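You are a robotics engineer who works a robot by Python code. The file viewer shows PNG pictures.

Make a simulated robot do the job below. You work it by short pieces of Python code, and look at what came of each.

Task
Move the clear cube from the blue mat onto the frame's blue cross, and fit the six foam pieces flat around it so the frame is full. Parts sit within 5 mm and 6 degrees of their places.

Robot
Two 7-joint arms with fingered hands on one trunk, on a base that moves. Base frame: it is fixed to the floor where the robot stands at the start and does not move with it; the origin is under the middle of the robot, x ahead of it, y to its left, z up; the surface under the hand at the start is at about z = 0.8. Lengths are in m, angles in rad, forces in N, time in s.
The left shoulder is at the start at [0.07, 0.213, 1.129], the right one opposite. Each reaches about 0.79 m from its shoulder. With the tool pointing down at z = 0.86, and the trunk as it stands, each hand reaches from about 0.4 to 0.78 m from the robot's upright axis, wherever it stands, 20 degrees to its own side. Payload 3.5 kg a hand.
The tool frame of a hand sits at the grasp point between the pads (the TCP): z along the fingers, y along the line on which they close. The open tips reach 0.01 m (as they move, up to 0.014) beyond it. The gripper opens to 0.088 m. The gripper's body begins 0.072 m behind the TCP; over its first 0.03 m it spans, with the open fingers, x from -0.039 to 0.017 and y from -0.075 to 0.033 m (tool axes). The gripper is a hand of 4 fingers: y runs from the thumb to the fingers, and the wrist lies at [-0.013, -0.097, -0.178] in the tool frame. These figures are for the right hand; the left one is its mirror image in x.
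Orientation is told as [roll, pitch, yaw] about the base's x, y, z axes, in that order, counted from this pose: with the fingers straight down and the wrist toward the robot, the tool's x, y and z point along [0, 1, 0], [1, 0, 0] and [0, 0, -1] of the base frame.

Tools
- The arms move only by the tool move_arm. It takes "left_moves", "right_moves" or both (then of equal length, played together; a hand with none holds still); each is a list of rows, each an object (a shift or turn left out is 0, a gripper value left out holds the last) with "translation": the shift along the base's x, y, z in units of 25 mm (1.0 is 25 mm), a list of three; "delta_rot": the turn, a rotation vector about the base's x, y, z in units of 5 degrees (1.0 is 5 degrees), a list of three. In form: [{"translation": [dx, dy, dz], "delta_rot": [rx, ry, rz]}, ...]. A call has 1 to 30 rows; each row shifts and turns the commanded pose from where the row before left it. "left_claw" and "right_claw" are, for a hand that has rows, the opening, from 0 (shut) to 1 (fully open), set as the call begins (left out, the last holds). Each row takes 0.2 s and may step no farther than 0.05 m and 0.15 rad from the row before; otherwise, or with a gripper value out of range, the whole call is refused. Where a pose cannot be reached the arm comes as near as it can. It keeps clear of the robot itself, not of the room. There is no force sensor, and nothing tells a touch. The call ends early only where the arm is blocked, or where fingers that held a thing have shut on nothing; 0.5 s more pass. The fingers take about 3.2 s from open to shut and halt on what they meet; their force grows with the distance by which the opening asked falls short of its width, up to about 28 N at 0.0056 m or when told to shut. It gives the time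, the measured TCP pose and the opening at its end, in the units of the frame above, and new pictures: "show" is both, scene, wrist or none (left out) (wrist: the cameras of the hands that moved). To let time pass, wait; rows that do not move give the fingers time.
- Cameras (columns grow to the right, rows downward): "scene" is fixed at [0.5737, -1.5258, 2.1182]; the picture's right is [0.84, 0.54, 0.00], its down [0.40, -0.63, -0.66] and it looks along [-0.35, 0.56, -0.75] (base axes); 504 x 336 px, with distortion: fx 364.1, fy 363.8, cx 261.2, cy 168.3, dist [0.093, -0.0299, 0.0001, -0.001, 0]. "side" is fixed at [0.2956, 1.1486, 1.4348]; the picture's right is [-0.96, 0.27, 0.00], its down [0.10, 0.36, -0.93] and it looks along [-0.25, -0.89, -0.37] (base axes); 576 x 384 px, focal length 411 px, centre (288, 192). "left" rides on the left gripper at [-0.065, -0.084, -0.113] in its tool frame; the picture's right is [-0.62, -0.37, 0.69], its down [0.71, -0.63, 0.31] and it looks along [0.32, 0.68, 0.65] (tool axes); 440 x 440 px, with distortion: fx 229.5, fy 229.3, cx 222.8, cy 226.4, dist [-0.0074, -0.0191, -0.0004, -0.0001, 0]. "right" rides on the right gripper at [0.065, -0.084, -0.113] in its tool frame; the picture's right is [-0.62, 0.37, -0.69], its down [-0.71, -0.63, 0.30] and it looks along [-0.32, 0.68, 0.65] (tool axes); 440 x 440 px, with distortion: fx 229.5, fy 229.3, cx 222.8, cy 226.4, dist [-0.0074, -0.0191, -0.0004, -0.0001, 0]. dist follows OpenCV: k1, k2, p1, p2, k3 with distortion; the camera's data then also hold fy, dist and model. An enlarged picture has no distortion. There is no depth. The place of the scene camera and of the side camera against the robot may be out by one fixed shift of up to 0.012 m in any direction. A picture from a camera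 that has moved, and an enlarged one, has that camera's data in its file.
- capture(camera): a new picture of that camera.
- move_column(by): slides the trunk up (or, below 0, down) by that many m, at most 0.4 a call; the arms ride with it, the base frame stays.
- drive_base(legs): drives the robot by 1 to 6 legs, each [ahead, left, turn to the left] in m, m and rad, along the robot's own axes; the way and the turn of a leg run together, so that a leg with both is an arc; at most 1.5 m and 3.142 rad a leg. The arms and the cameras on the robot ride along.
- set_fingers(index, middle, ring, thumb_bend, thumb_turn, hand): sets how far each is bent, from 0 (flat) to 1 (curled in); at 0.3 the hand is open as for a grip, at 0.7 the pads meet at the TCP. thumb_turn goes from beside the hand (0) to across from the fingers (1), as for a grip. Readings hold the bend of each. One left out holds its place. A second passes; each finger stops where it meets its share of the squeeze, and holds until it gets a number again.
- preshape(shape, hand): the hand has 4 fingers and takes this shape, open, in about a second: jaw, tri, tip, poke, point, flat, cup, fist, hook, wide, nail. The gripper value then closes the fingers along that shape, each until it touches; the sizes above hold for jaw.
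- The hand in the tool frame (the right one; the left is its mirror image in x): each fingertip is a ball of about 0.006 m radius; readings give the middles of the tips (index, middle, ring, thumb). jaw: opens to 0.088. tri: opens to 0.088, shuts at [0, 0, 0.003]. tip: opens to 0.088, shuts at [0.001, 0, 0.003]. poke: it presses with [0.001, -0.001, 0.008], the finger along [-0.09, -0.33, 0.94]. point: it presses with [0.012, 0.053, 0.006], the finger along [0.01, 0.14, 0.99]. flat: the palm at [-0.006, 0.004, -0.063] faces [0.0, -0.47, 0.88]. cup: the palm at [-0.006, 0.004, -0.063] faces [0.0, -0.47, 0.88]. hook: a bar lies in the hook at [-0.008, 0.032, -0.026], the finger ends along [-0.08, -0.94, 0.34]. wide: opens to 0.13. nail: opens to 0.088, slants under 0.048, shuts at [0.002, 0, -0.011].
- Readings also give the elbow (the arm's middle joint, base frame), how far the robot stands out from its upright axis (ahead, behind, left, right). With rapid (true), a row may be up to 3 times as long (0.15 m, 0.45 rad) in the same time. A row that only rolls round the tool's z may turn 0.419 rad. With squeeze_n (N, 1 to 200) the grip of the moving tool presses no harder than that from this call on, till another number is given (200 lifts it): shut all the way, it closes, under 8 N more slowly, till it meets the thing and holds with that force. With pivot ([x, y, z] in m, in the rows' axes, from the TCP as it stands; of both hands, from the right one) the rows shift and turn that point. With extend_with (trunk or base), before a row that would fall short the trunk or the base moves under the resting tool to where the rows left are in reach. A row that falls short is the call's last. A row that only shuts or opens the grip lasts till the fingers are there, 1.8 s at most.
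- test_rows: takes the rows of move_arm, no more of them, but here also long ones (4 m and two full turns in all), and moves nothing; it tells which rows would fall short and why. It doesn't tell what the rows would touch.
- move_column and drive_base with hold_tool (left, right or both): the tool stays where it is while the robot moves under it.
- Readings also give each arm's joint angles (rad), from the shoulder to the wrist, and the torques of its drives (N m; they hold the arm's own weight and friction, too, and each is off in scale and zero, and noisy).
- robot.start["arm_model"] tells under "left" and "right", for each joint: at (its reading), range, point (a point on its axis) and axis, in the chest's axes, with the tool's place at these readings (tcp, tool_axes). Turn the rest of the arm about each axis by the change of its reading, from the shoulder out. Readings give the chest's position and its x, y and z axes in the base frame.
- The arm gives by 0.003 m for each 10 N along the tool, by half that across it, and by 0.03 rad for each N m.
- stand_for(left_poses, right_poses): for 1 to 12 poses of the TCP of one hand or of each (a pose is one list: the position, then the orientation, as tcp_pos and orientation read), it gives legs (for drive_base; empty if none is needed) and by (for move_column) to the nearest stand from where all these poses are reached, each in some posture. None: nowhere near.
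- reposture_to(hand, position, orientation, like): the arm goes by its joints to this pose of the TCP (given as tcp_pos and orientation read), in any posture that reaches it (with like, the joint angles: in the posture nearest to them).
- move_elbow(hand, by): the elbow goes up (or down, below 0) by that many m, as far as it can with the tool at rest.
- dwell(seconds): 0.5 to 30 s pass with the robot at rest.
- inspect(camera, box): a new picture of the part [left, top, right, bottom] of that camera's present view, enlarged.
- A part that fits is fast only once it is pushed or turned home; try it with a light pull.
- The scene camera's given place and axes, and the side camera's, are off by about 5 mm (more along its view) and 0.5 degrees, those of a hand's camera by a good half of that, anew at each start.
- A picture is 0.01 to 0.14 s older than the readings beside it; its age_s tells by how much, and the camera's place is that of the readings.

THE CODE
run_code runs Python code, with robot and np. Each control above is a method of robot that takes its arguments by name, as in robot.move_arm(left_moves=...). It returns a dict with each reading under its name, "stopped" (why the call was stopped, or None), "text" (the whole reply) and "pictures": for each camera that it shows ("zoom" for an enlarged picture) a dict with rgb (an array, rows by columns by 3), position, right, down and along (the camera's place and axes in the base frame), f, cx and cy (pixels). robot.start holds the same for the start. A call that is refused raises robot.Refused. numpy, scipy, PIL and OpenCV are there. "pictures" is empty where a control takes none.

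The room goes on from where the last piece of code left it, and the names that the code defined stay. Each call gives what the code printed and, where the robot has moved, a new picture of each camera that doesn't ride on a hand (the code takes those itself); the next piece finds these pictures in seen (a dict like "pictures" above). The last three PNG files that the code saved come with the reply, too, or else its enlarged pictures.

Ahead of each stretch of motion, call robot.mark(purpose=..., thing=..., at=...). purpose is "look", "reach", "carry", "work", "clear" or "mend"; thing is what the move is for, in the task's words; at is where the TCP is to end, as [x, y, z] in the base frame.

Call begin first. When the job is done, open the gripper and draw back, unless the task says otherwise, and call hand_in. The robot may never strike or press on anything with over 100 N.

Request:
begin()

```text
The code runs in /workdir/runs/start0.
t: 0.0
left_tcp_pos: [0.5615, -0.0281, 1.0613]
left_orientation: [0.001, 0.003, 0.0]
left_gripper_width: 0.0877
left_shape: jaw
left_bend: [0.3, 0.3, 0.3, 0.3, 0.97]
left_fingertips: [[-0.0054, 0.0491, 0.0017], [0.0086, 0.0506, 0.0036], [0.0231, 0.0498, 0.0006], [0.0004, -0.05, 0.0016]]
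left_joint angles: [2.454, -0.119, 0.86, 1.438, 0.859, -0.323, 0.019]
left_joint torques: [12.49, 5.01, 3.28, -4.34, -0.02, 0.49, 0.03]
left_elbow: [0.2707, 0.1547, 1.3439]
right_tcp_pos: [0.3988, -0.3964, 1.0351]
right_orientation: [0.001, 0.002, 0.0]
right_gripper_width: 0.0876
right_shape: jaw
right_bend: [0.3, 0.3, 0.3, 0.3, 0.97]
right_fingertips: [[0.005, 0.0486, 0.0022], [-0.0091, 0.0501, 0.0038], [-0.0226, 0.0509, 0.0005], [-0.0005, -0.0506, 0.0011]]
right_joint angles: [2.96, 0.115, -0.836, 2.217, -0.531, -0.206, -0.579]
right_joint torques: [6.46, -5.6, 0.07, -3.78, -0.46, 0.25, -0.04]
right_elbow: [0.1435, -0.2668, 1.41]
trunk travel left (down, up): [-0.692, 0.148]
robot x, y, heading: [-0.0007, -0.0021, -0.004]
stands out: [0.625, 0.265, 0.27, 0.458]
chest position: [0.003, -0.0015, 1.129]
chest axes: [[1.0, 0.0, -0.0026], [0.0, 1.0, 0.0013], [0.0026, -0.0013, 1.0]]
at 0 s; pictures: scene, side
```

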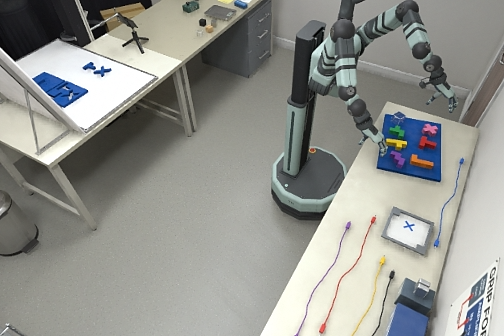

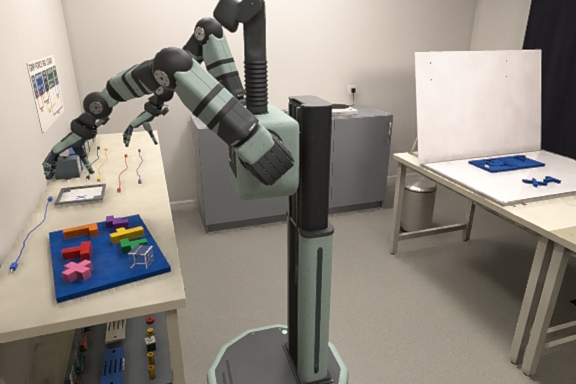

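```python
import cv2, os
from PIL import Image
print(robot.start.keys())
print(robot.start["arm_model"])
def save(p,name):
    Image.fromarray(p['rgb']).save(name)
r1=robot.inspect(camera="scene",box=[365,105,455,190])
print(r1['text'])
print({k:(v if k!='rgb' else v.shape) for k,v in r1['pictures']['zoom'].items()})
r2=robot.inspect(camera="scene",box=[370,195,445,265])
r3=robot.inspect(camera="side",box=[40,170,190,310])
save(r1['pictures']['zoom'],'a.png');save(r2['pictures']['zoom'],'b.png');save(r3['pictures']['zoom'],'c.png')
```

```text
dict_keys(['stopped', 'text', 't', 'left_tcp_pos', 'left_orientation', 'left_gripper_width', 'left_shape', 'left_bend', 'left_fingertips', 'left_joint angles', 'left_joint torques', 'left_elbow', 'right_tcp_pos', 'right_orientation', 'right_gripper_width', 'right_shape', 'right_bend', 'right_fingertips', 'right_joint angles', 'right_joint torques', 'right_elbow', 'trunk travel left (down, up)', 'robot x, y, heading', 'stands out', 'chest position', 'chest axes', 'pictures', 'arm_model'])
{'left': {'at': [2.45428, -0.11921, 0.85957, 1.4385, 0.85923, -0.32236, 0.01972], 'range': [[-1.15192, 2.96706], [-0.40143, 2.56563], [-2.56563, 2.56563], [0.03491, 2.51327], [-1.46608, 1.46608], [-2.00713, 2.00713], [-3.00197, 3.00197]], 'point': [[0.067, 0.1469, 0.0001], [0.067, 0.2144, 0.0001], [0.1226, 0.204, 0.0682], [0.2653, 0.1579, 0.2131], [0.3985, -0.0115, 0.1538], [0.4582, -0.012, 0.113], [0.4915, -0.012, 0.0692]], 'axis': [[0.0, -1.0, 0.0013], [-0.7747, 0.0008, 0.6324], [-0.6279, 0.1178, -0.7693], [0.6359, 0.6476, -0.4198], [0.5632, -0.0174, 0.8261], [-0.0157, -0.9998, -0.0104], [-0.6052, 0.0013, 0.7961]], 'slides': [False, False, False, False, False, False, False], 'tcp': [0.5559, -0.0249, -0.0644], 'tool_axes': [[0.0, 1.0, -0.0015], [1.0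, 0.0, 0.0042], [0.0042, -0.0015, -1.0]]}, 'right': {'at': [2.95938, 0.11572, -0.83654, 2.2157, -0.53041, -0.20525, -0.57893], 'range': [[-1.15192, 2.96706], [-0.40143, 2.56563], [-2.56563, 2.56563], [0.03491, 2.51327], [-1.46608, 1.46608], [-2.00713, 2.00713], [-3.00197, 3.00197]], 'point': [[0.067, -0.1439, 0.0005], [0.067, -0.2114, 0.0006], [0.0827, -0.2215, 0.0872], [0.138, -0.2664, 0.2832], [0.2437, -0.3973, 0.1361], [0.2964, -0.4054, 0.0872], [0.3296, -0.4055, 0.0434]], 'axis': [[0.0, -1.0, 0.0013], [0.9839, -0.0002, -0.1786], [0.1774, -0.1141, 0.9775], [0.7442, 0.6655, -0.0574], [-0.5289, 0.5347, -0.6591], [-0.4356, -0.8375, -0.3298], [0.6052, -0.0013, -0.7961]], 'slides': [False, False, False, False, False, False, False], 'tcp': [0.394, -0.3931, -0.0902], 'tool_axes': [[0.0001, 1.0, -0.0016], [1.0, -0.0001, 0.0043], [0.0043, -0.0016, -1.0]]}}
3.93 times; it has an f, cx and cy of its own
{'position': array([ 0.5737, -1.5258,  2.1182]), 'right': array([0.8447, 0.5352, 0.    ]), 'down': array([ 0.402 , -0.6344, -0.6602]), 'along': array([-0.3534,  0.5577, -0.7511]), 'f': 1432.3, 'cx': -323.5, 'cy': 246.8, 'age_s': 0.052, 'rgb': (332, 504, 3)}
at 0 s; pictures: a.png, b.png, c.png
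```

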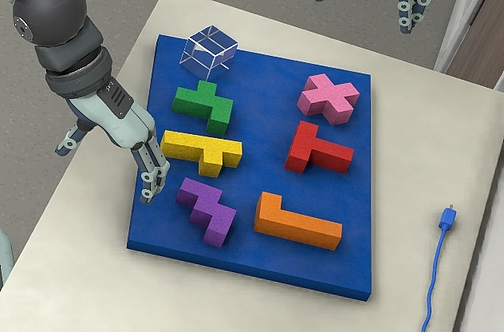

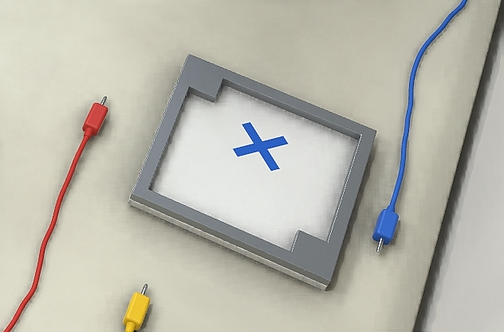

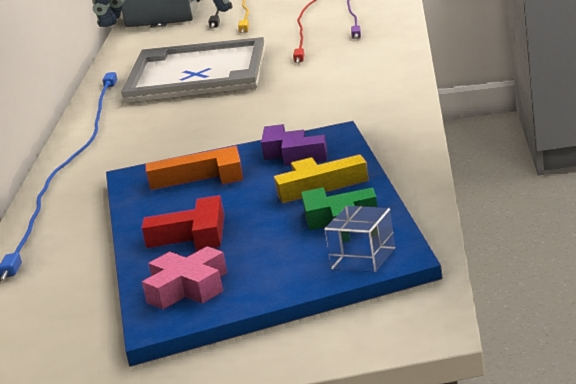

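```python
L0=robot.capture(camera="left")['pictures']['left']
R0=robot.capture(camera="right")['pictures']['right']
for p in (L0,R0): print({k:(v if k!='rgb' else v.shape) for k,v in p.items()})
Image.fromarray(L0['rgb']).resize((880,880),Image.LANCZOS).save('a.png')
Image.fromarray(R0['rgb']).resize((880,880),Image.LANCZOS).save('b.png')
for c in ('scene','side'):
    print({k:(v if k!='rgb' else v.shape) for k,v in robot.start['pictures'][c].items()})
```

```text
{'position': array([ 0.4768, -0.0924,  1.1748]), 'right': array([-0.3699, -0.6189, -0.6929]), 'down': array([-0.6297,  0.7154, -0.3027]), 'along': array([ 0.683 ,  0.3244, -0.6544]), 'f': 229.5, 'cx': 222.8, 'cy': 226.4, 'fy': 229.3, 'dist': array([-0.0074, -0.0191, -0.0004, -0.0001,  0.    ]), 'model': 'radial', 'age_s': 0.024, 'rgb': (440, 440, 3)}
{'position': array([ 0.3159, -0.3299,  1.1472]), 'right': array([ 0.3696, -0.6214,  0.6908]), 'down': array([-0.6289, -0.7146, -0.3063]), 'along': array([ 0.6839, -0.3212, -0.655 ]), 'f': 229.5, 'cx': 222.8, 'cy': 226.4, 'fy': 229.3, 'dist': array([-0.0074, -0.0191, -0.0004, -0.0001,  0.    ]), 'model': 'radial', 'age_s': 0.05, 'rgb': (440, 440, 3)}
{'position': array([ 0.5737, -1.5258,  2.1182]), 'right': array([0.8447, 0.5352, 0.    ]), 'down': array([ 0.402 , -0.6344, -0.6602]), 'along': array([-0.3534,  0.5577, -0.7511]), 'f': 364.1, 'cx': 261.2, 'cy': 168.3, 'fy': 363.8, 'dist': array([ 0.093 , -0.0299,  0.0001, -0.001 ,  0.    ]), 'model': 'radial', 'age_s': 0.052, 'rgb': (336, 504, 3)}
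{'position': array([0.2956, 1.1486, 1.4348]), 'right': array([-0.9615,  0.2747,  0.    ]), 'down': array([ 0.1028,  0.3598, -0.9273]), 'along': array([-0.2548, -0.8917, -0.3742]), 'f': 411.4, 'cx': 288.0, 'cy': 192.0, 'age_s': 0.03, 'rgb': (384, 576, 3)}
at 0 s; pictures: a.png, b.png
```

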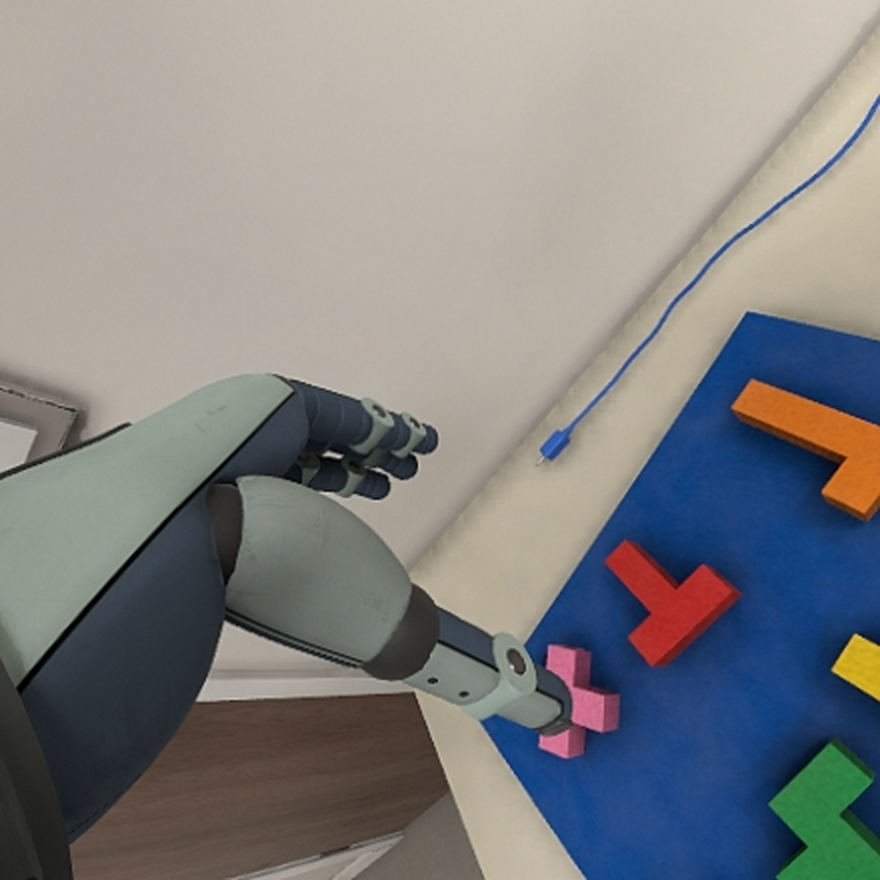

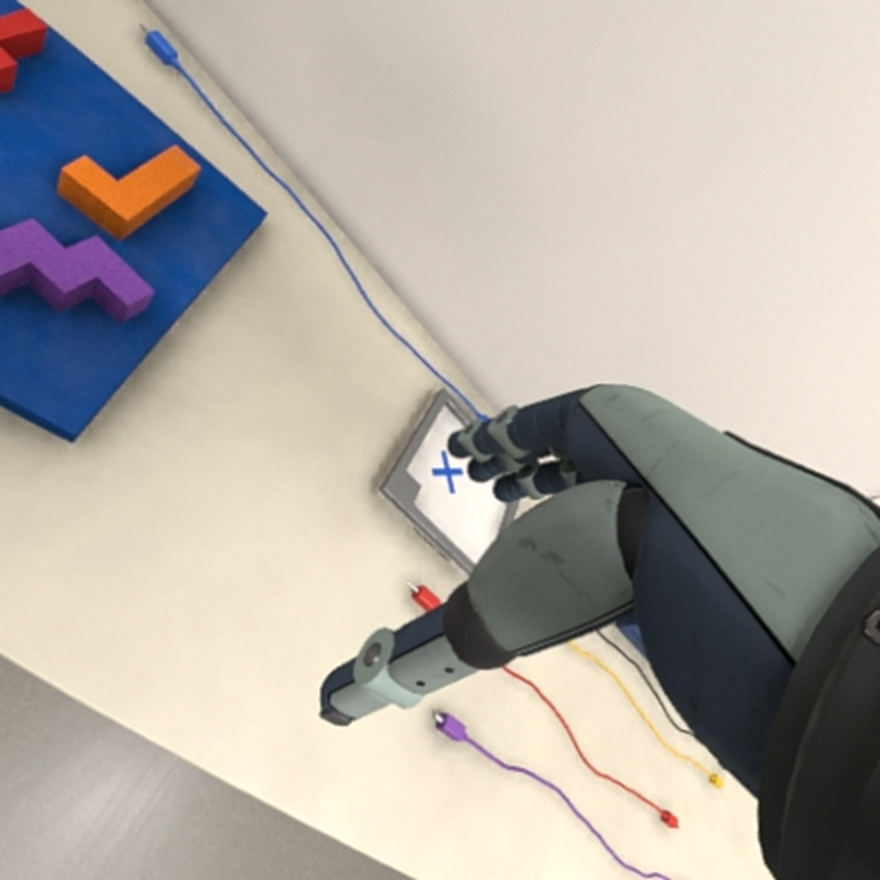

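```python
def zoom(cam,box):
    r=robot.inspect(camera=cam,box=[int(round(b)) for b in box]); p=r['pictures']['zoom']; p['cam']=cam; return p
def camR(p): return np.array([p['right'],p['down'],p['along']])
def proj(p,X):
    X=np.atleast_2d(X); c=(X-p['position'])@camR(p).T
    x=c[:,0]/c[:,2]; y=c[:,1]/c[:,2]
    if 'dist' in p and p['dist'] is not None:
        k1,k2,p1,p2,k3=p['dist']; r2=x*x+y*y; d=1+k1*r2+k2*r2**2+k3*r2**3
        x,y=x*d+2*p1*x*y+p2*(r2+2*x*x), y*d+p1*(r2+2*y*y)+2*p2*x*y
    return np.stack([p['f']*x+p['cx'],p.get('fy',p['f'])*y+p['cy']],1)
def ray(p,uv):
    uv=np.atleast_2d(uv).astype(float)
    if 'dist' in p and p['dist'] is not None:
        K=np.array([[p['f'],0,p['cx']],[0,p.get('fy',p['f']),p['cy']],[0,0,1]])
        n=cv2.undistortPoints(uv.reshape(-1,1,2),K,np.array(p['dist'])).reshape(-1,2)
    else: n=np.stack([(uv[:,0]-p['cx'])/p['f'],(uv[:,1]-p['cy'])/p.get('fy',p['f'])],1)
    d=np.c_[n,np.ones(len(n))]@camR(p)
    return d/np.linalg.norm(d,axis=1,keepdims=True)
def back(p,uv,z):
    d=ray(p,uv); t=(z-p['position'][2])/d[:,2]; return p['position']+d*t[:,None]
def tri(obs):
    A=np.zeros((3,3));b=np.zeros(3)
    for p,uv in obs:
        d=ray(p,uv)[0];M=np.eye(3)-np.outer(d,d);A+=M;b+=M@p['position']
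    X=np.linalg.solve(A,b)
    return X,[float(np.linalg.norm(np.cross(X-p['position'],ray(p,uv)[0]))) for p,uv in obs]
def show(p,name,s=2):
    im=p['rgb'] if isinstance(p,dict) else p
    Image.fromarray(im).resize((int(im.shape[1]*s),int(im.shape[0]*s)),Image.BICUBIC).save(name)
np.set_printoptions(precision=4,suppress=True,linewidth=160)
Z={}
Z['sc_frame']=zoom('scene',[366,203,450,259])
Z['si_frame']=zoom('side',[33,163,129,227])
Z['r_frame']=zoom('right',[175,185,285,295])
show(Z['sc_frame'],'a.png');show(Z['si_frame'],'b.png');show(Z['r_frame'],'c.png')
for k,p in Z.items(): print(k,p['f'],p['cx'],p['cy'],p['rgb'].shape)
```

```text
sc_frame 2170.2 -607.7 -202.9 (332, 504, 3)
si_frame 2468.2 1530.0 174.0 (384, 576, 3)
r_frame 914.9 191.0 165.4 (440, 440, 3)
at 0 s; pictures: a.png, b.png, c.png
```

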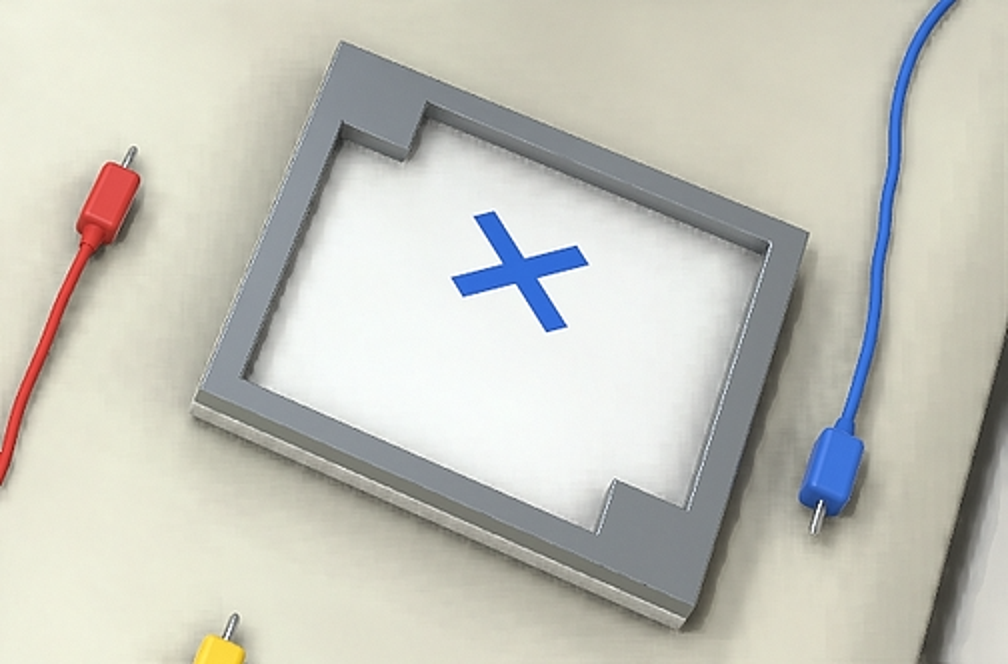

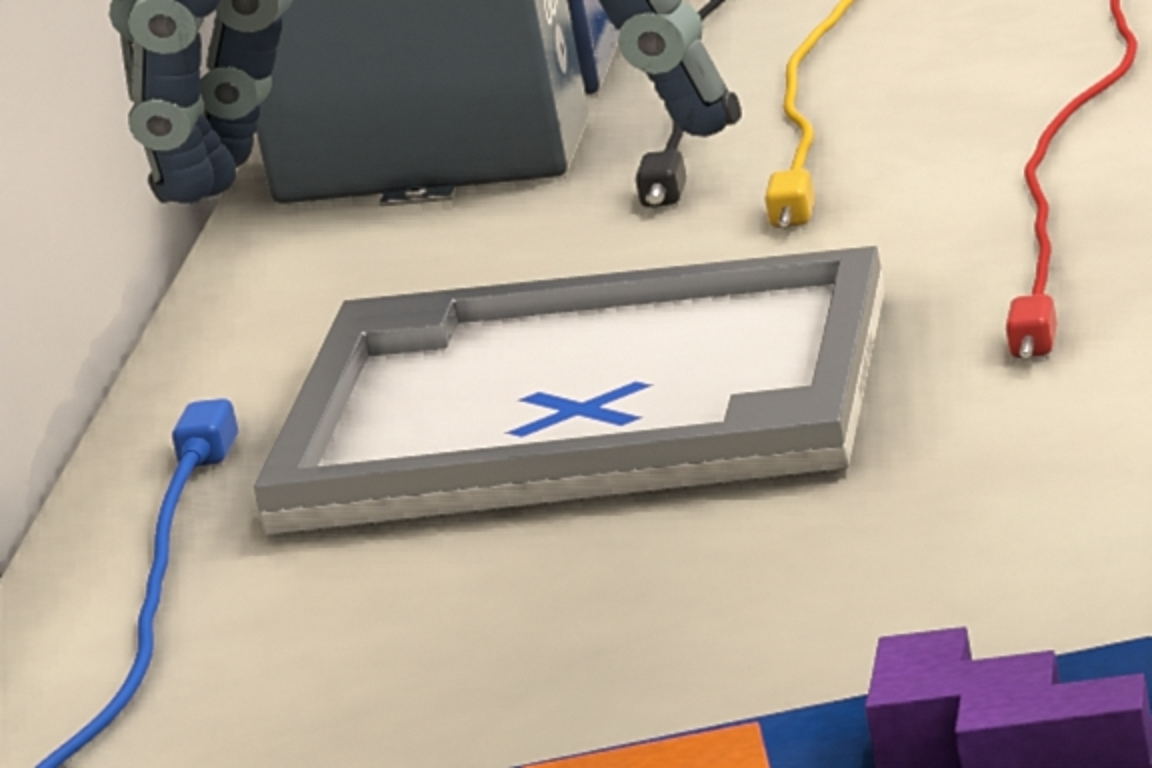

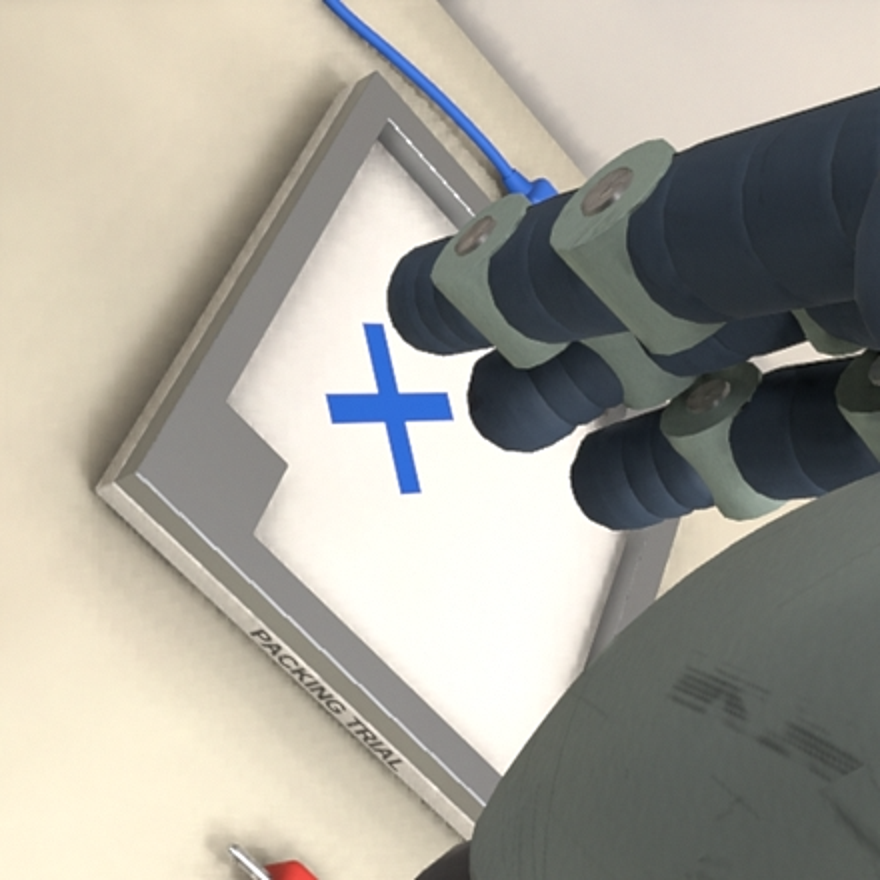

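```python
def h(u,v,s=2): return ((u+.5)/s-.5,(v+.5)/s-.5)
a,b,c=Z['sc_frame'],Z['si_frame'],Z['r_frame']
for n,o in dict(A=[(a,h(341,41)),(b,h(840,421)),(c,h(134,472))],B=[(a,h(809,233)),(b,h(256,487)),(c,h(377,72))],C=[(a,h(693,606)),(b,h(345,301))],D=[(a,h(198,388)),(b,h(877,247))],X=[(a,h(520,271)),(b,h(580,409)),(c,h(391,408))]).items():
    print(n,tri(o), tri(o[:2])[0])
for z in (0.82,):
    P=back(a,[h(*q) for q in [(341,41),(809,233),(693,606),(198,388),(426,101),(770,242),(687,509),(613,479),(597,533),(241,377),(341,121),(406,147),(520,271)]],z)
    print(P); print(np.linalg.norm(np.diff(P,axis=0),axis=1))
Z['sc_m1']=zoom('scene',[372,103,456,159])
Z['sc_m2']=zoom('scene',[368,130,452,186])
Z['si_m1']=zoom('side',[75,208,171,272])
show(Z['sc_m1'],'a.png');show(Z['sc_m2'],'b.png');show(Z['si_m1'],'c.png')
```

```text
A (array([ 0.5667, -0.448 ,  0.8233]), [0.008231736374945894, 0.012078549423205754, 0.006537427356292628]) [ 0.5683 -0.442   0.8236]
B (array([ 0.7333, -0.4401,  0.8221]), [0.008692372042328268, 0.012482706355268856, 0.00849662872806763]) [ 0.7348 -0.4323  0.8233]
C (array([ 0.7426, -0.5992,  0.8229]), [0.009300953309271064, 0.009300953309271146]) [ 0.7426 -0.5992  0.8229]
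D (array([ 0.5758, -0.6087,  0.8229]), [0.009615804751839704, 0.00961580475183994]) [ 0.5758 -0.6087  0.8229]
X (array([ 0.6526, -0.5028,  0.8146]), [0.0080677475463598, 0.012518821752387463, 0.007439058300977937]) [ 0.6545 -0.4965  0.8151]
[[ 0.559  -0.4411  0.82  ]
 [ 0.7261 -0.433   0.82  ]
 [ 0.7338 -0.6003  0.82  ]
 [ 0.5663 -0.6085  0.82  ]
 [ 0.5938 -0.4503  0.82  ]
 [ 0.7156 -0.4442  0.82  ]
 [ 0.7216 -0.5653  0.82  ]
 [ 0.6972 -0.5673  0.82  ]
 [ 0.6988 -0.5905  0.82  ]
 [ 0.5773 -0.5964  0.82  ]
 [ 0.5708 -0.4752  0.82  ]
 [ 0.5942 -0.4736  0.82  ]
 [ 0.645  -0.503   0.82  ]]
[0.1673 0.1674 0.1676 0.1606 0.1219 0.1213 0.0245 0.0232 0.1217 0.1214 0.0235 0.0586]
at 0 s; pictures: a.png, b.png, c.png
```

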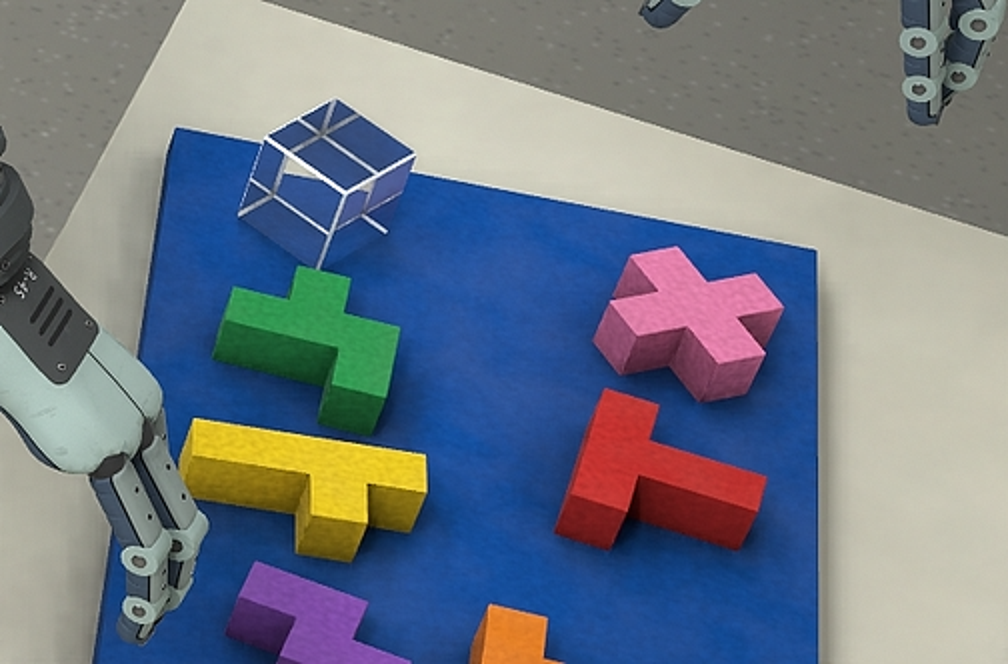

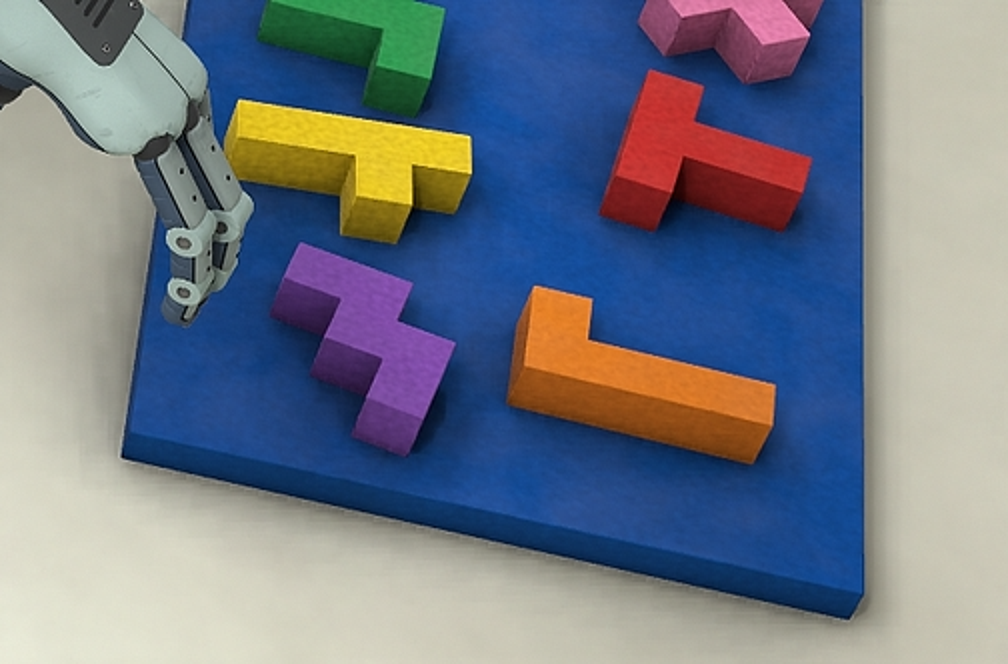

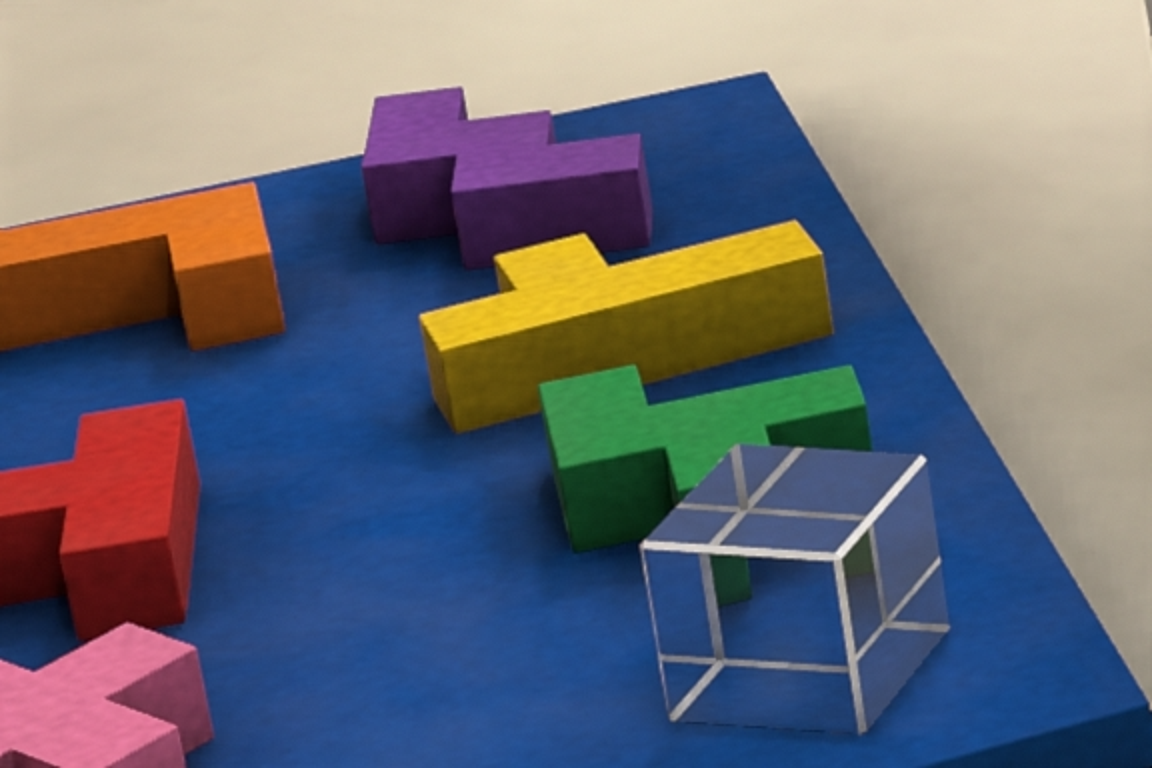

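```python
m1,m2=Z['sc_m1'],Z['sc_m2']
pts=dict(
 green=(m1,[(233,287),(290,297),(297,265),(351,275),(346,313),(401,326),(387,399),(330,388),(337,346),(222,322)]),
 pink=(m1,[(631,256),(677,246),(708,281),(757,272),(783,306),(738,318),(766,353),(718,365),(688,327),(637,337),(611,301),(657,291)]),
 yellow=(m2,[(239,100),(471,136),(471,174),(413,165),(412,206),(354,197),(357,155),(235,138)]),
 red=(m2,[(649,70),(703,83),(696,121),(812,157),(806,194),(685,158),(671,191),(614,177)]),
 purple=(m2,[(301,242),(412,283),(398,319),(456,343),(421,420),(367,398),(383,358),(326,335),(341,297),(285,277)]),
 orange=(m2,[(534,286),(592,298),(590,339),(775,384),(773,425),(524,366)]),
 cube=(m1,[(336,99),(415,154),(345,192),(266,139)]))
for k,(p,q) in pts.items():
    P=back(p,[h(*x) for x in q],0.845 if k!='cube' else 0.865)
    d=np.roll(P,-1,0)-P
    print(k,P.mean(0)); print(np.linalg.norm(d,axis=1)); print(np.degrees(np.arctan2(d[:,1],d[:,0])).round(0))
s=Z['si_m1']
print(tri([(m2,h(239,100)),(s,h(823,252))]), tri([(m1,h(336,99)),(s,h(838,557))]), tri([(m2,h(128,430)),(s,h(767,72))]))
```

```text
green [0.4195 0.0065 0.845 ]
[0.024  0.022  0.0228 0.0255 0.023  0.0483 0.0234 0.0275 0.048  0.0243]
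[  17.  101.   16.  -76.   12.  -79. -164.  102. -166.   98.]
pink [0.5535 0.1044 0.845 ]
[0.0229 0.0236 0.0237 0.0221 0.023  0.0225 0.0239 0.0243 0.0245 0.0231 0.0226 0.023 ]
[  49.  -41.   46.  -46. -128.  -44. -130.  136. -133.  134.   49.  134.]
yellow [ 0.4522 -0.0847  0.845 ]
[0.0943 0.0231 0.0233 0.0246 0.0231 0.0255 0.0494 0.0237]
[  19.  -72. -161.  -73. -161.  106. -159.  106.]
red [ 0.5672 -0.0012  0.845 ]
[0.022  0.0248 0.047  0.0235 0.0484 0.0224 0.0227 0.0717]
[  11.  -81.    5.  -81. -173.  -88. -169.   95.]
purple [ 0.4834 -0.1776  0.845 ]
[0.0457 0.0226 0.0238 0.0479 0.0217 0.0244 0.0233 0.0236 0.0229 0.0226]
[   2.  -86.   -1.  -88.  180.   94.  180.   95. -177.   93.]
orange [ 0.5756 -0.1338  0.845 ]
[0.0226 0.0236 0.0707 0.023  0.0946 0.0465]
[  15.  -75.   12.  -77. -167.  103.]
cube [0.3926 0.0978 0.865 ]
[0.0451 0.0447 0.0438 0.0463]
[ -23. -113.  159.   68.]
(array([ 0.4045, -0.0812,  0.8468]), [0.009558888773942766, 0.009558888773942868]) (array([0.3909, 0.1228, 0.8694]), [0.00969685928150069, 0.009696859281500629]) (array([ 0.4292, -0.2587,  0.822 ]), [0.010041183885439937, 0.010041183885440098])
at 0 s; pictures: none, as the robot has not moved
```

```python
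# cells in each piece's own frame (x about along base x)
cells=dict(green=[(0,1),(1,1),(2,1),(1,2),(2,0)],pink=[(1,0),(0,1),(1,1),(2,1),(1,2)],yellow=[(0,1),(1,1),(2,1),(3,1),(2,0)],
 red=[(0,0),(0,1),(0,2),(1,1),(2,1)],purple=[(0,2),(1,2),(1,1),(2,1),(2,0)],orange=[(0,0),(1,0),(2,0),(3,0),(0,1)])
free={(u,v) for u in range(6) for v in range(6)}-{(0,5),(5,0)}-{(2,3),(3,3),(2,4),(3,4)}
def rot(c,k):
    for _ in range(k%4): c=[(-y,x) for x,y in c]
    return c
def solve(flip):
    pl={}
    for n,c in cells.items():
        pl[n]={}
        for f in ([0,1] if flip else [0]):
            for k in range(4):
                cc=rot([(x,-y) for x,y in c] if f else c,k)
                for du in range(-6,10):
                    for dv in range(-6,10):
                        S=frozenset((x+du,y+dv) for x,y in cc)
                        if S<=free and S not in pl[n]: pl[n][S]=(f,k,du,dv)
    out=[]
    def rec(rem,left,cur):
        if not left: out.append(dict(cur));return
        c=min(rem)
        for n in left:
            for S,i in pl[n].items():
                if c in S and S<=rem: cur[n]=(S,i);rec(rem-S,left-{n},cur);del cur[n]
    rec(frozenset(free),frozenset(cells),{})
    return out
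let=dict(green='F',pink='X',yellow='Y',red='T',purple='W',orange='L')
sols=solve(True)
for s_ in sols:
    print({n:v[1] for n,v in s_.items()})
    for v in range(5,-1,-1):
        print(v,' '.join(next((let[n] for n in s_ if (u,v) in s_[n][0]),'#') for u in range(6)))
```

```text
{'orange': (0, 0, 0, 0), 'pink': (0, 0, 0, 1), 'purple': (0, 1, 2, 3), 'green': (0, 0, 2, 0), 'red': (0, 3, 3, 5), 'yellow': (0, 3, 4, 4)}
5 # W W T T T
4 W W # # T Y
3 W X # # T Y
2 X X X F Y Y
1 L X F F F Y
0 L L L L F #
at 0 s; pictures: none, as the robot has not moved
```

```python
SC=robot.start['pictures']['scene'];SI=robot.start['pictures']['side']
print('table front edge',back(SC,[(387,102),(262,334),(478,129)],0.80), back(SI,[(185,298),(165,160)],0.8))
z1=zoom('side',[60,240,360,384]); z2=zoom('scene',[250,110,400,230]); z3=zoom('scene',[290,0,480,170])
show(z1,'a.png');show(z2,'b.png');show(z3,'c.png')
```

```text
table front edge [[ 0.2873  0.256   0.8   ]
 [ 0.3577 -1.1794  0.8   ]
 [ 0.7557  0.2818  0.8   ]] [[ 0.3085  0.2502  0.8   ]
 [ 0.3474 -0.9567  0.8   ]]
at 0 s; pictures: a.png, b.png, c.png
```

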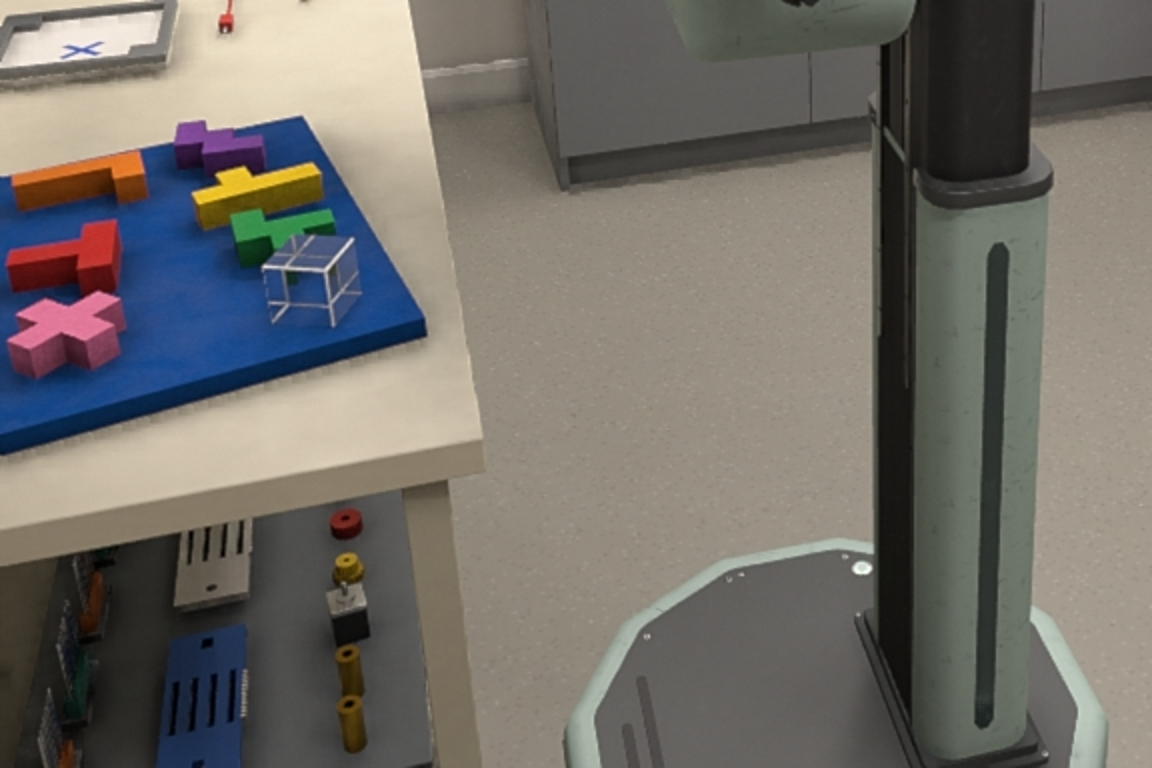

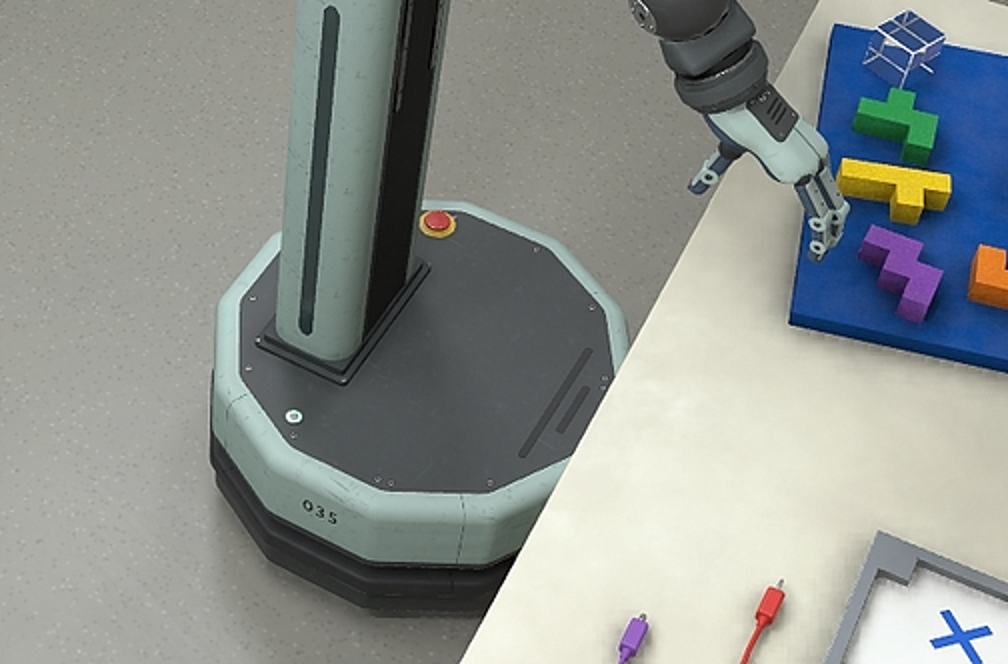

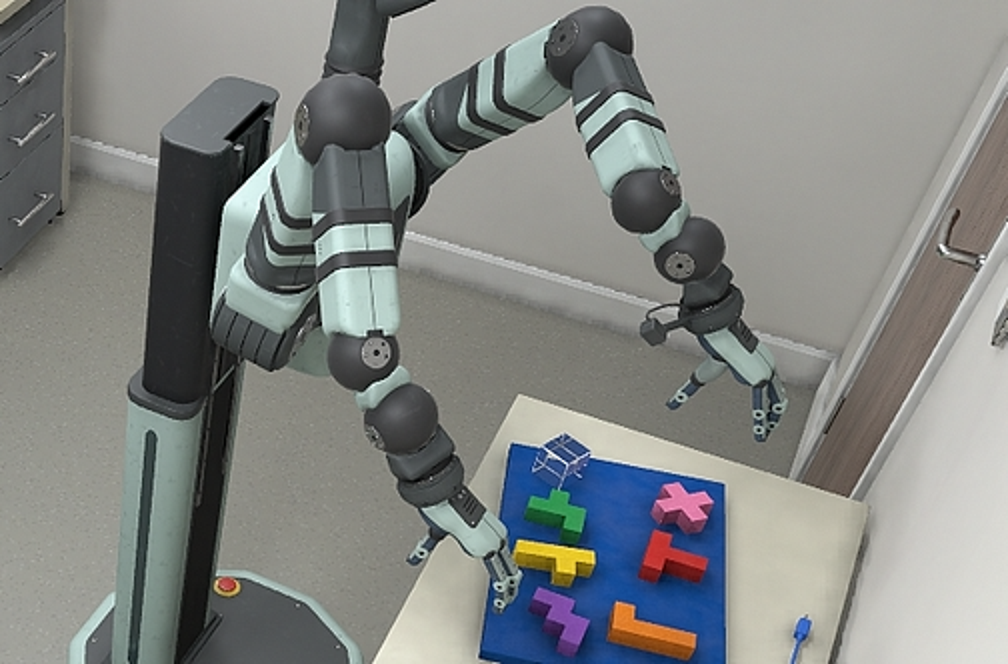

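```python
from scipy.spatial.transform import Rotation as Ro
from scipy.optimize import least_squares
AM=robot.start['arm_model']
T0=np.array([[0,1,0],[1,0,0],[0,0,-1.]]).T
def toolR(o): return Ro.from_euler('xyz',o).as_matrix()@T0
def rv(a,t):
    a=np.asarray(a)/np.linalg.norm(a);K=np.array([[0,-a[2],a[1]],[a[2],0,-a[0]],[-a[1],a[0],0]]);return np.eye(3)+np.sin(t)*K+(1-np.cos(t))*K@K
def fk(hand,q,jac=False):
    m=AM[hand];R=np.eye(3);t=np.zeros(3);ax=[];pt=[]
    for i in range(7):
        p=np.array(m['point'][i]);ax.append(R@m['axis'][i]);pt.append(R@p+t)
        Ri=rv(m['axis'][i],q[i]-m['at'][i]);t=t+R@(p-Ri@p);R=R@Ri
    P=R@m['tcp']+t;RR=R@np.array(m['tool_axes']).T
    if jac:
        ax=np.array(ax);pt=np.array(pt);return P,RR,np.r_[np.cross(ax,P-pt).T,ax.T],pt
    return P,RR
def ik(hand,P,R,base=(0,0,0),cz=1.129,q0=None,marg=0.06):
    B=rv([0,0,1],base[2]);Pc=B.T@(np.array(P)-[base[0],base[1],cz])-[0.003,0,0];Rc=B.T@R
    rg=np.array(AM[hand]['range']);lo=rg[:,0]+marg;hi=rg[:,1]-marg;lo[3]=0.45
    q=np.clip(np.array(AM[hand]['at'] if q0 is None else q0),lo,hi)
    for it in range(60):
        p,r,J,pt=fk(hand,q,True);e=np.r_[Pc-p,0.2*Ro.from_matrix(Rc@r.T).as_rotvec()];J[3:]*=.2
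        if np.linalg.norm(e)<3e-4:break
        act=np.ones(7)
        for _ in range(3):
            Ja=J*act;dq=Ja.T@np.linalg.solve(Ja@Ja.T+2e-4*np.eye(6),e)
            bad=((q<=lo+1e-6)&(dq<0))|((q>=hi-1e-6)&(dq>0))
            if not bad.any():break
            act[bad]=0
        q=np.clip(q+dq*min(1,0.3/max(1e-9,abs(dq).max())),lo,hi)
    return q,np.linalg.norm(e),pt
spots=dict(cube=(.40,.098),X=(.56,.104),F=(.427,.006),T=(.575,0),Y=(.46,-.08),W=(.49,-.178),L=(.58,-.134),fW=(.61,-.48),fL=(.61,-.57),fF=(.67,-.56),fY=(.715,-.51),fT=(.69,-.46))
import time;t0=time.time()
for hand,base in [('right',(0,0,0)),('right',(0.03,-.15,0)),('right',(0.03,-.2,0.3)),('left',(0.03,-.35,0)),('left',(0.03,-.35,-0.5)),('left',(0.03,-.4,-0.3))]:
    print(hand,base)
    for n,(x,y) in spots.items():
        ok=[yw for yw in range(-135,136,15) if ik(hand,[x,y,.84],toolR([0,0,np.radians(yw)]),base)[1]<1e-3]
        print('  ',n,(min(ok),max(ok),len(ok)==(max(ok)-min(ok))//15+1) if ok else None,end=';')
    print()
print(time.time()-t0)
```

```text
right (0, 0, 0)
   cube (0, 135, True);   X (-30, 105, True);   F (-30, 135, True);   T (-30, 105, True);   Y (-90, 135, True);   W (-135, 135, True);   L (-75, 120, True);   fW (-90, 30, True);   fL (-75, -15, True);   fF None;   fY None;   fT (-45, -15, True);
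right (0.03, -0.15, 0)
   cube (45, 105, True);   X None;   F (15, 135, True);   T (0, 90, True);   Y (-15, 135, True);   W (-45, 135, True);   L (-30, 120, True);   fW (-135, 90, True);   fL (-120, 60, True);   fF (-90, 30, True);   fY (-60, 30, True);   fT (-90, 45, True);
right (0.03, -0.2, 0.3)
   cube (30, 135, True);   X (15, 90, True);   F (15, 135, True);   T (-15, 120, True);   Y (-30, 135, True);   W (-135, 135, True);   L (-60, 135, True);   fW (-135, 135, True);   fL (-135, 120, True);   fF (-120, 75, True);   fY (-105, 60, True);   fT (-120, 90, True);
left (0.03, -0.35, 0)
   cube (-135, 135, True);   X (-75, 135, True);   F (-135, 135, True);   T (-120, 135, True);   Y (-135, 135, True);   W (-135, 135, True);   L (-135, 135, True);   fW (-75, 15, True);   fL None;   fF None;   fY None;   fT None;
left (0.03, -0.35, -0.5)
   cube (-135, 135, True);   X (-135, 135, False);   F (-135, 135, False);   T (-135, 135, False);   Y (-105, 135, False);   W (-135, 135, False);   L (-135, 135, True);   fW (-135, 105, False);   fL (-120, 15, True);   fF (-90, 15, True);   fY (-90, 30, True);   fT (-105, 60, True);
left (0.03, -0.4, -0.3)
   cube (-135, 135, False);   X (-75, 135, True);   F (-135, 135, False);   T (-135, 135, True);   Y (-135, 135, False);   W (-135, 135, True);   L (-135, 135, True);   fW (-135, 45, True);   fL (-105, 15, True);   fF (-75, 0, True);   fY (-75, 15, True);   fT (-90, 30, True);
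13.086122274398804
at 0 s; pictures: none, as the robot has not moved
```

```python
poses=dict(cp=(.40,.098,68),cl=(.65,-.50,3),Wp=(.50,-.18,2.5),Wl=(.612,-.478,93),Lp=(.585,-.14,104),Ll=(.63,-.585,93),Xp=(.56,.104,46),Xl=(.615,-.538,3),
 Fp=(.452,.003,104),Fl=(.69,-.57,93),Tp=(.577,0,7),Tl=(.685,-.487,-87),Yp=(.44,-.08,109),Yl=(.71,-.51,3))
def wrist(x,y,yw,z=.835): return np.array([x,y,z])+toolR([0,0,np.radians(yw)])@[-.013,-.097,-.178]
res=[]
for hd in (0.3,0.45,0.6,0.75,0.9):
    for by in np.arange(-.4,-.1,.02):
        sh=np.array([0.025,by,1.129])+rv([0,0,1],hd)@[.07,-.213,0]
        d=[np.linalg.norm(wrist(*v)-sh) for v in poses.values()]
        res.append((max(d),min(d),hd,by))
    print(np.array(min(r for r in res if r[2]==hd)))
for base in [(0.025,-.26,0.6),(0.025,-.29,0.75)]:
    q=None;print(base)
    prev=None
    for n,(x,y,yw) in poses.items():
        cur=np.array([x,y,yw]);worst=0
        for s_ in ([1] if prev is None else np.linspace(0.1,1,10)):
            c_=cur if prev is None else prev+(cur-prev)*s_
            q,e,pt=ik('right',[c_[0],c_[1],.835+.09*np.sin(np.pi*s_)],toolR([0,0,np.radians(c_[2])]),base,q0=q,marg=0.12);worst=max(worst,e)
        prev=cur;print(n,q.round(2),round(worst,4))
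print(robot.stand_for(right_poses=[[x,y,.835,0,0,float(np.radians(yw))] for n,(x,y,yw) in poses.items() if n not in('cl','Xl')])['text'])
```

```text
[ 0.6078  0.3684  0.3    -0.26  ]
[ 0.5849  0.3504  0.45   -0.28  ]
[ 0.5669  0.3329  0.6    -0.3   ]
[ 0.554   0.3162  0.75   -0.32  ]
[ 0.5465  0.3155  0.9    -0.36  ]
(0.025, -0.26, 0.6)
cp [ 2.09 -0.28  0.53  1.61  0.21  0.16 -0.22] 0.0001
cl [ 2.82  0.99 -0.66  1.9   0.08  0.26 -0.65] 0.0002
Wp [ 2.25 -0.09  0.31  2.24  0.68  0.4   0.91] 0.0002
Wl [ 2.46  1.53  0.43  1.3   1.09 -0.71 -2.73] 0.0006
Lp [ 1.86  0.8   0.8   1.52  0.39 -0.49 -1.85] 0.0002
Ll [ 2.29  1.35  0.07  0.88  0.76 -1.22 -2.8 ] 0.0002
Xp [ 1.76 -0.04  0.82  1.04  0.62  0.03 -0.51] 0.0003
Xl [ 2.4   2.15  1.    1.89  1.19  0.55 -1.41] 0.0002
Fp [ 1.84  0.42  0.88  1.68  0.31 -0.14 -1.45] 0.0003
Fl [ 1.59  1.19  0.55  0.46  0.23 -1.48 -2.32] 0.0003
Tp [1.83 0.02 0.83 1.3  1.06 0.19 0.22] 0.0001
Tl [ 1.96  0.72  0.32  1.22  1.27 -0.22  0.89] 0.0003
Yp [ 1.99  0.59  0.66  1.94  0.19 -0.13 -1.57] 0.0002
Yl [ 2.85  1.86  0.42  1.52  1.    0.46 -1.41] 0.0002
(0.025, -0.29, 0.75)
cp [ 2.13 -0.28  0.36  1.63  0.12  0.17 -0.08] 0.0002
cl [ 2.82  0.89 -0.94  1.97 -0.14  0.31 -0.55] 0.0029
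Wp [2.   0.45 0.74 2.25 1.33 0.5  0.89] 0.007
Wl [ 2.08  1.79  1.04  1.34  1.33 -0.52 -2.82] 0.0114
Lp [ 1.73  1.04  1.1   1.57  0.64 -0.38 -1.97] 0.0001
Ll [ 0.37  1.74  2.07  0.99  0.86 -1.13 -2.86] 0.0002
Xp [ 1.35  0.25  1.8   0.99  0.98  0.61 -1.18] 0.0003
Xl [ 1.81  2.2   1.26  2.    0.91  0.44 -1.26] 0.0002
Fp [ 1.55  0.68  1.36  1.69  0.71 -0.   -1.64] 0.0002
Fl [ 1.8   1.64  1.26  0.97  1.35 -0.53 -2.88] 0.0593
Tp [1.65 0.28 1.22 1.28 1.32 0.48 0.07] 0.0055
Tl [ 2.1   0.87  0.19  1.36  1.27 -0.19  0.97] 0.0002
Yp [ 1.72  0.91  1.12  1.98  0.58 -0.03 -1.69] 0.0027
Yl [ 2.07  1.89  1.05  1.63  0.91  0.41 -1.27] 0.0002
legs: [[0.0, -0.375, 0.0], [0.0, 0.0, 1.047]]
by: 0.0
at 0 s; pictures: scene, side
```

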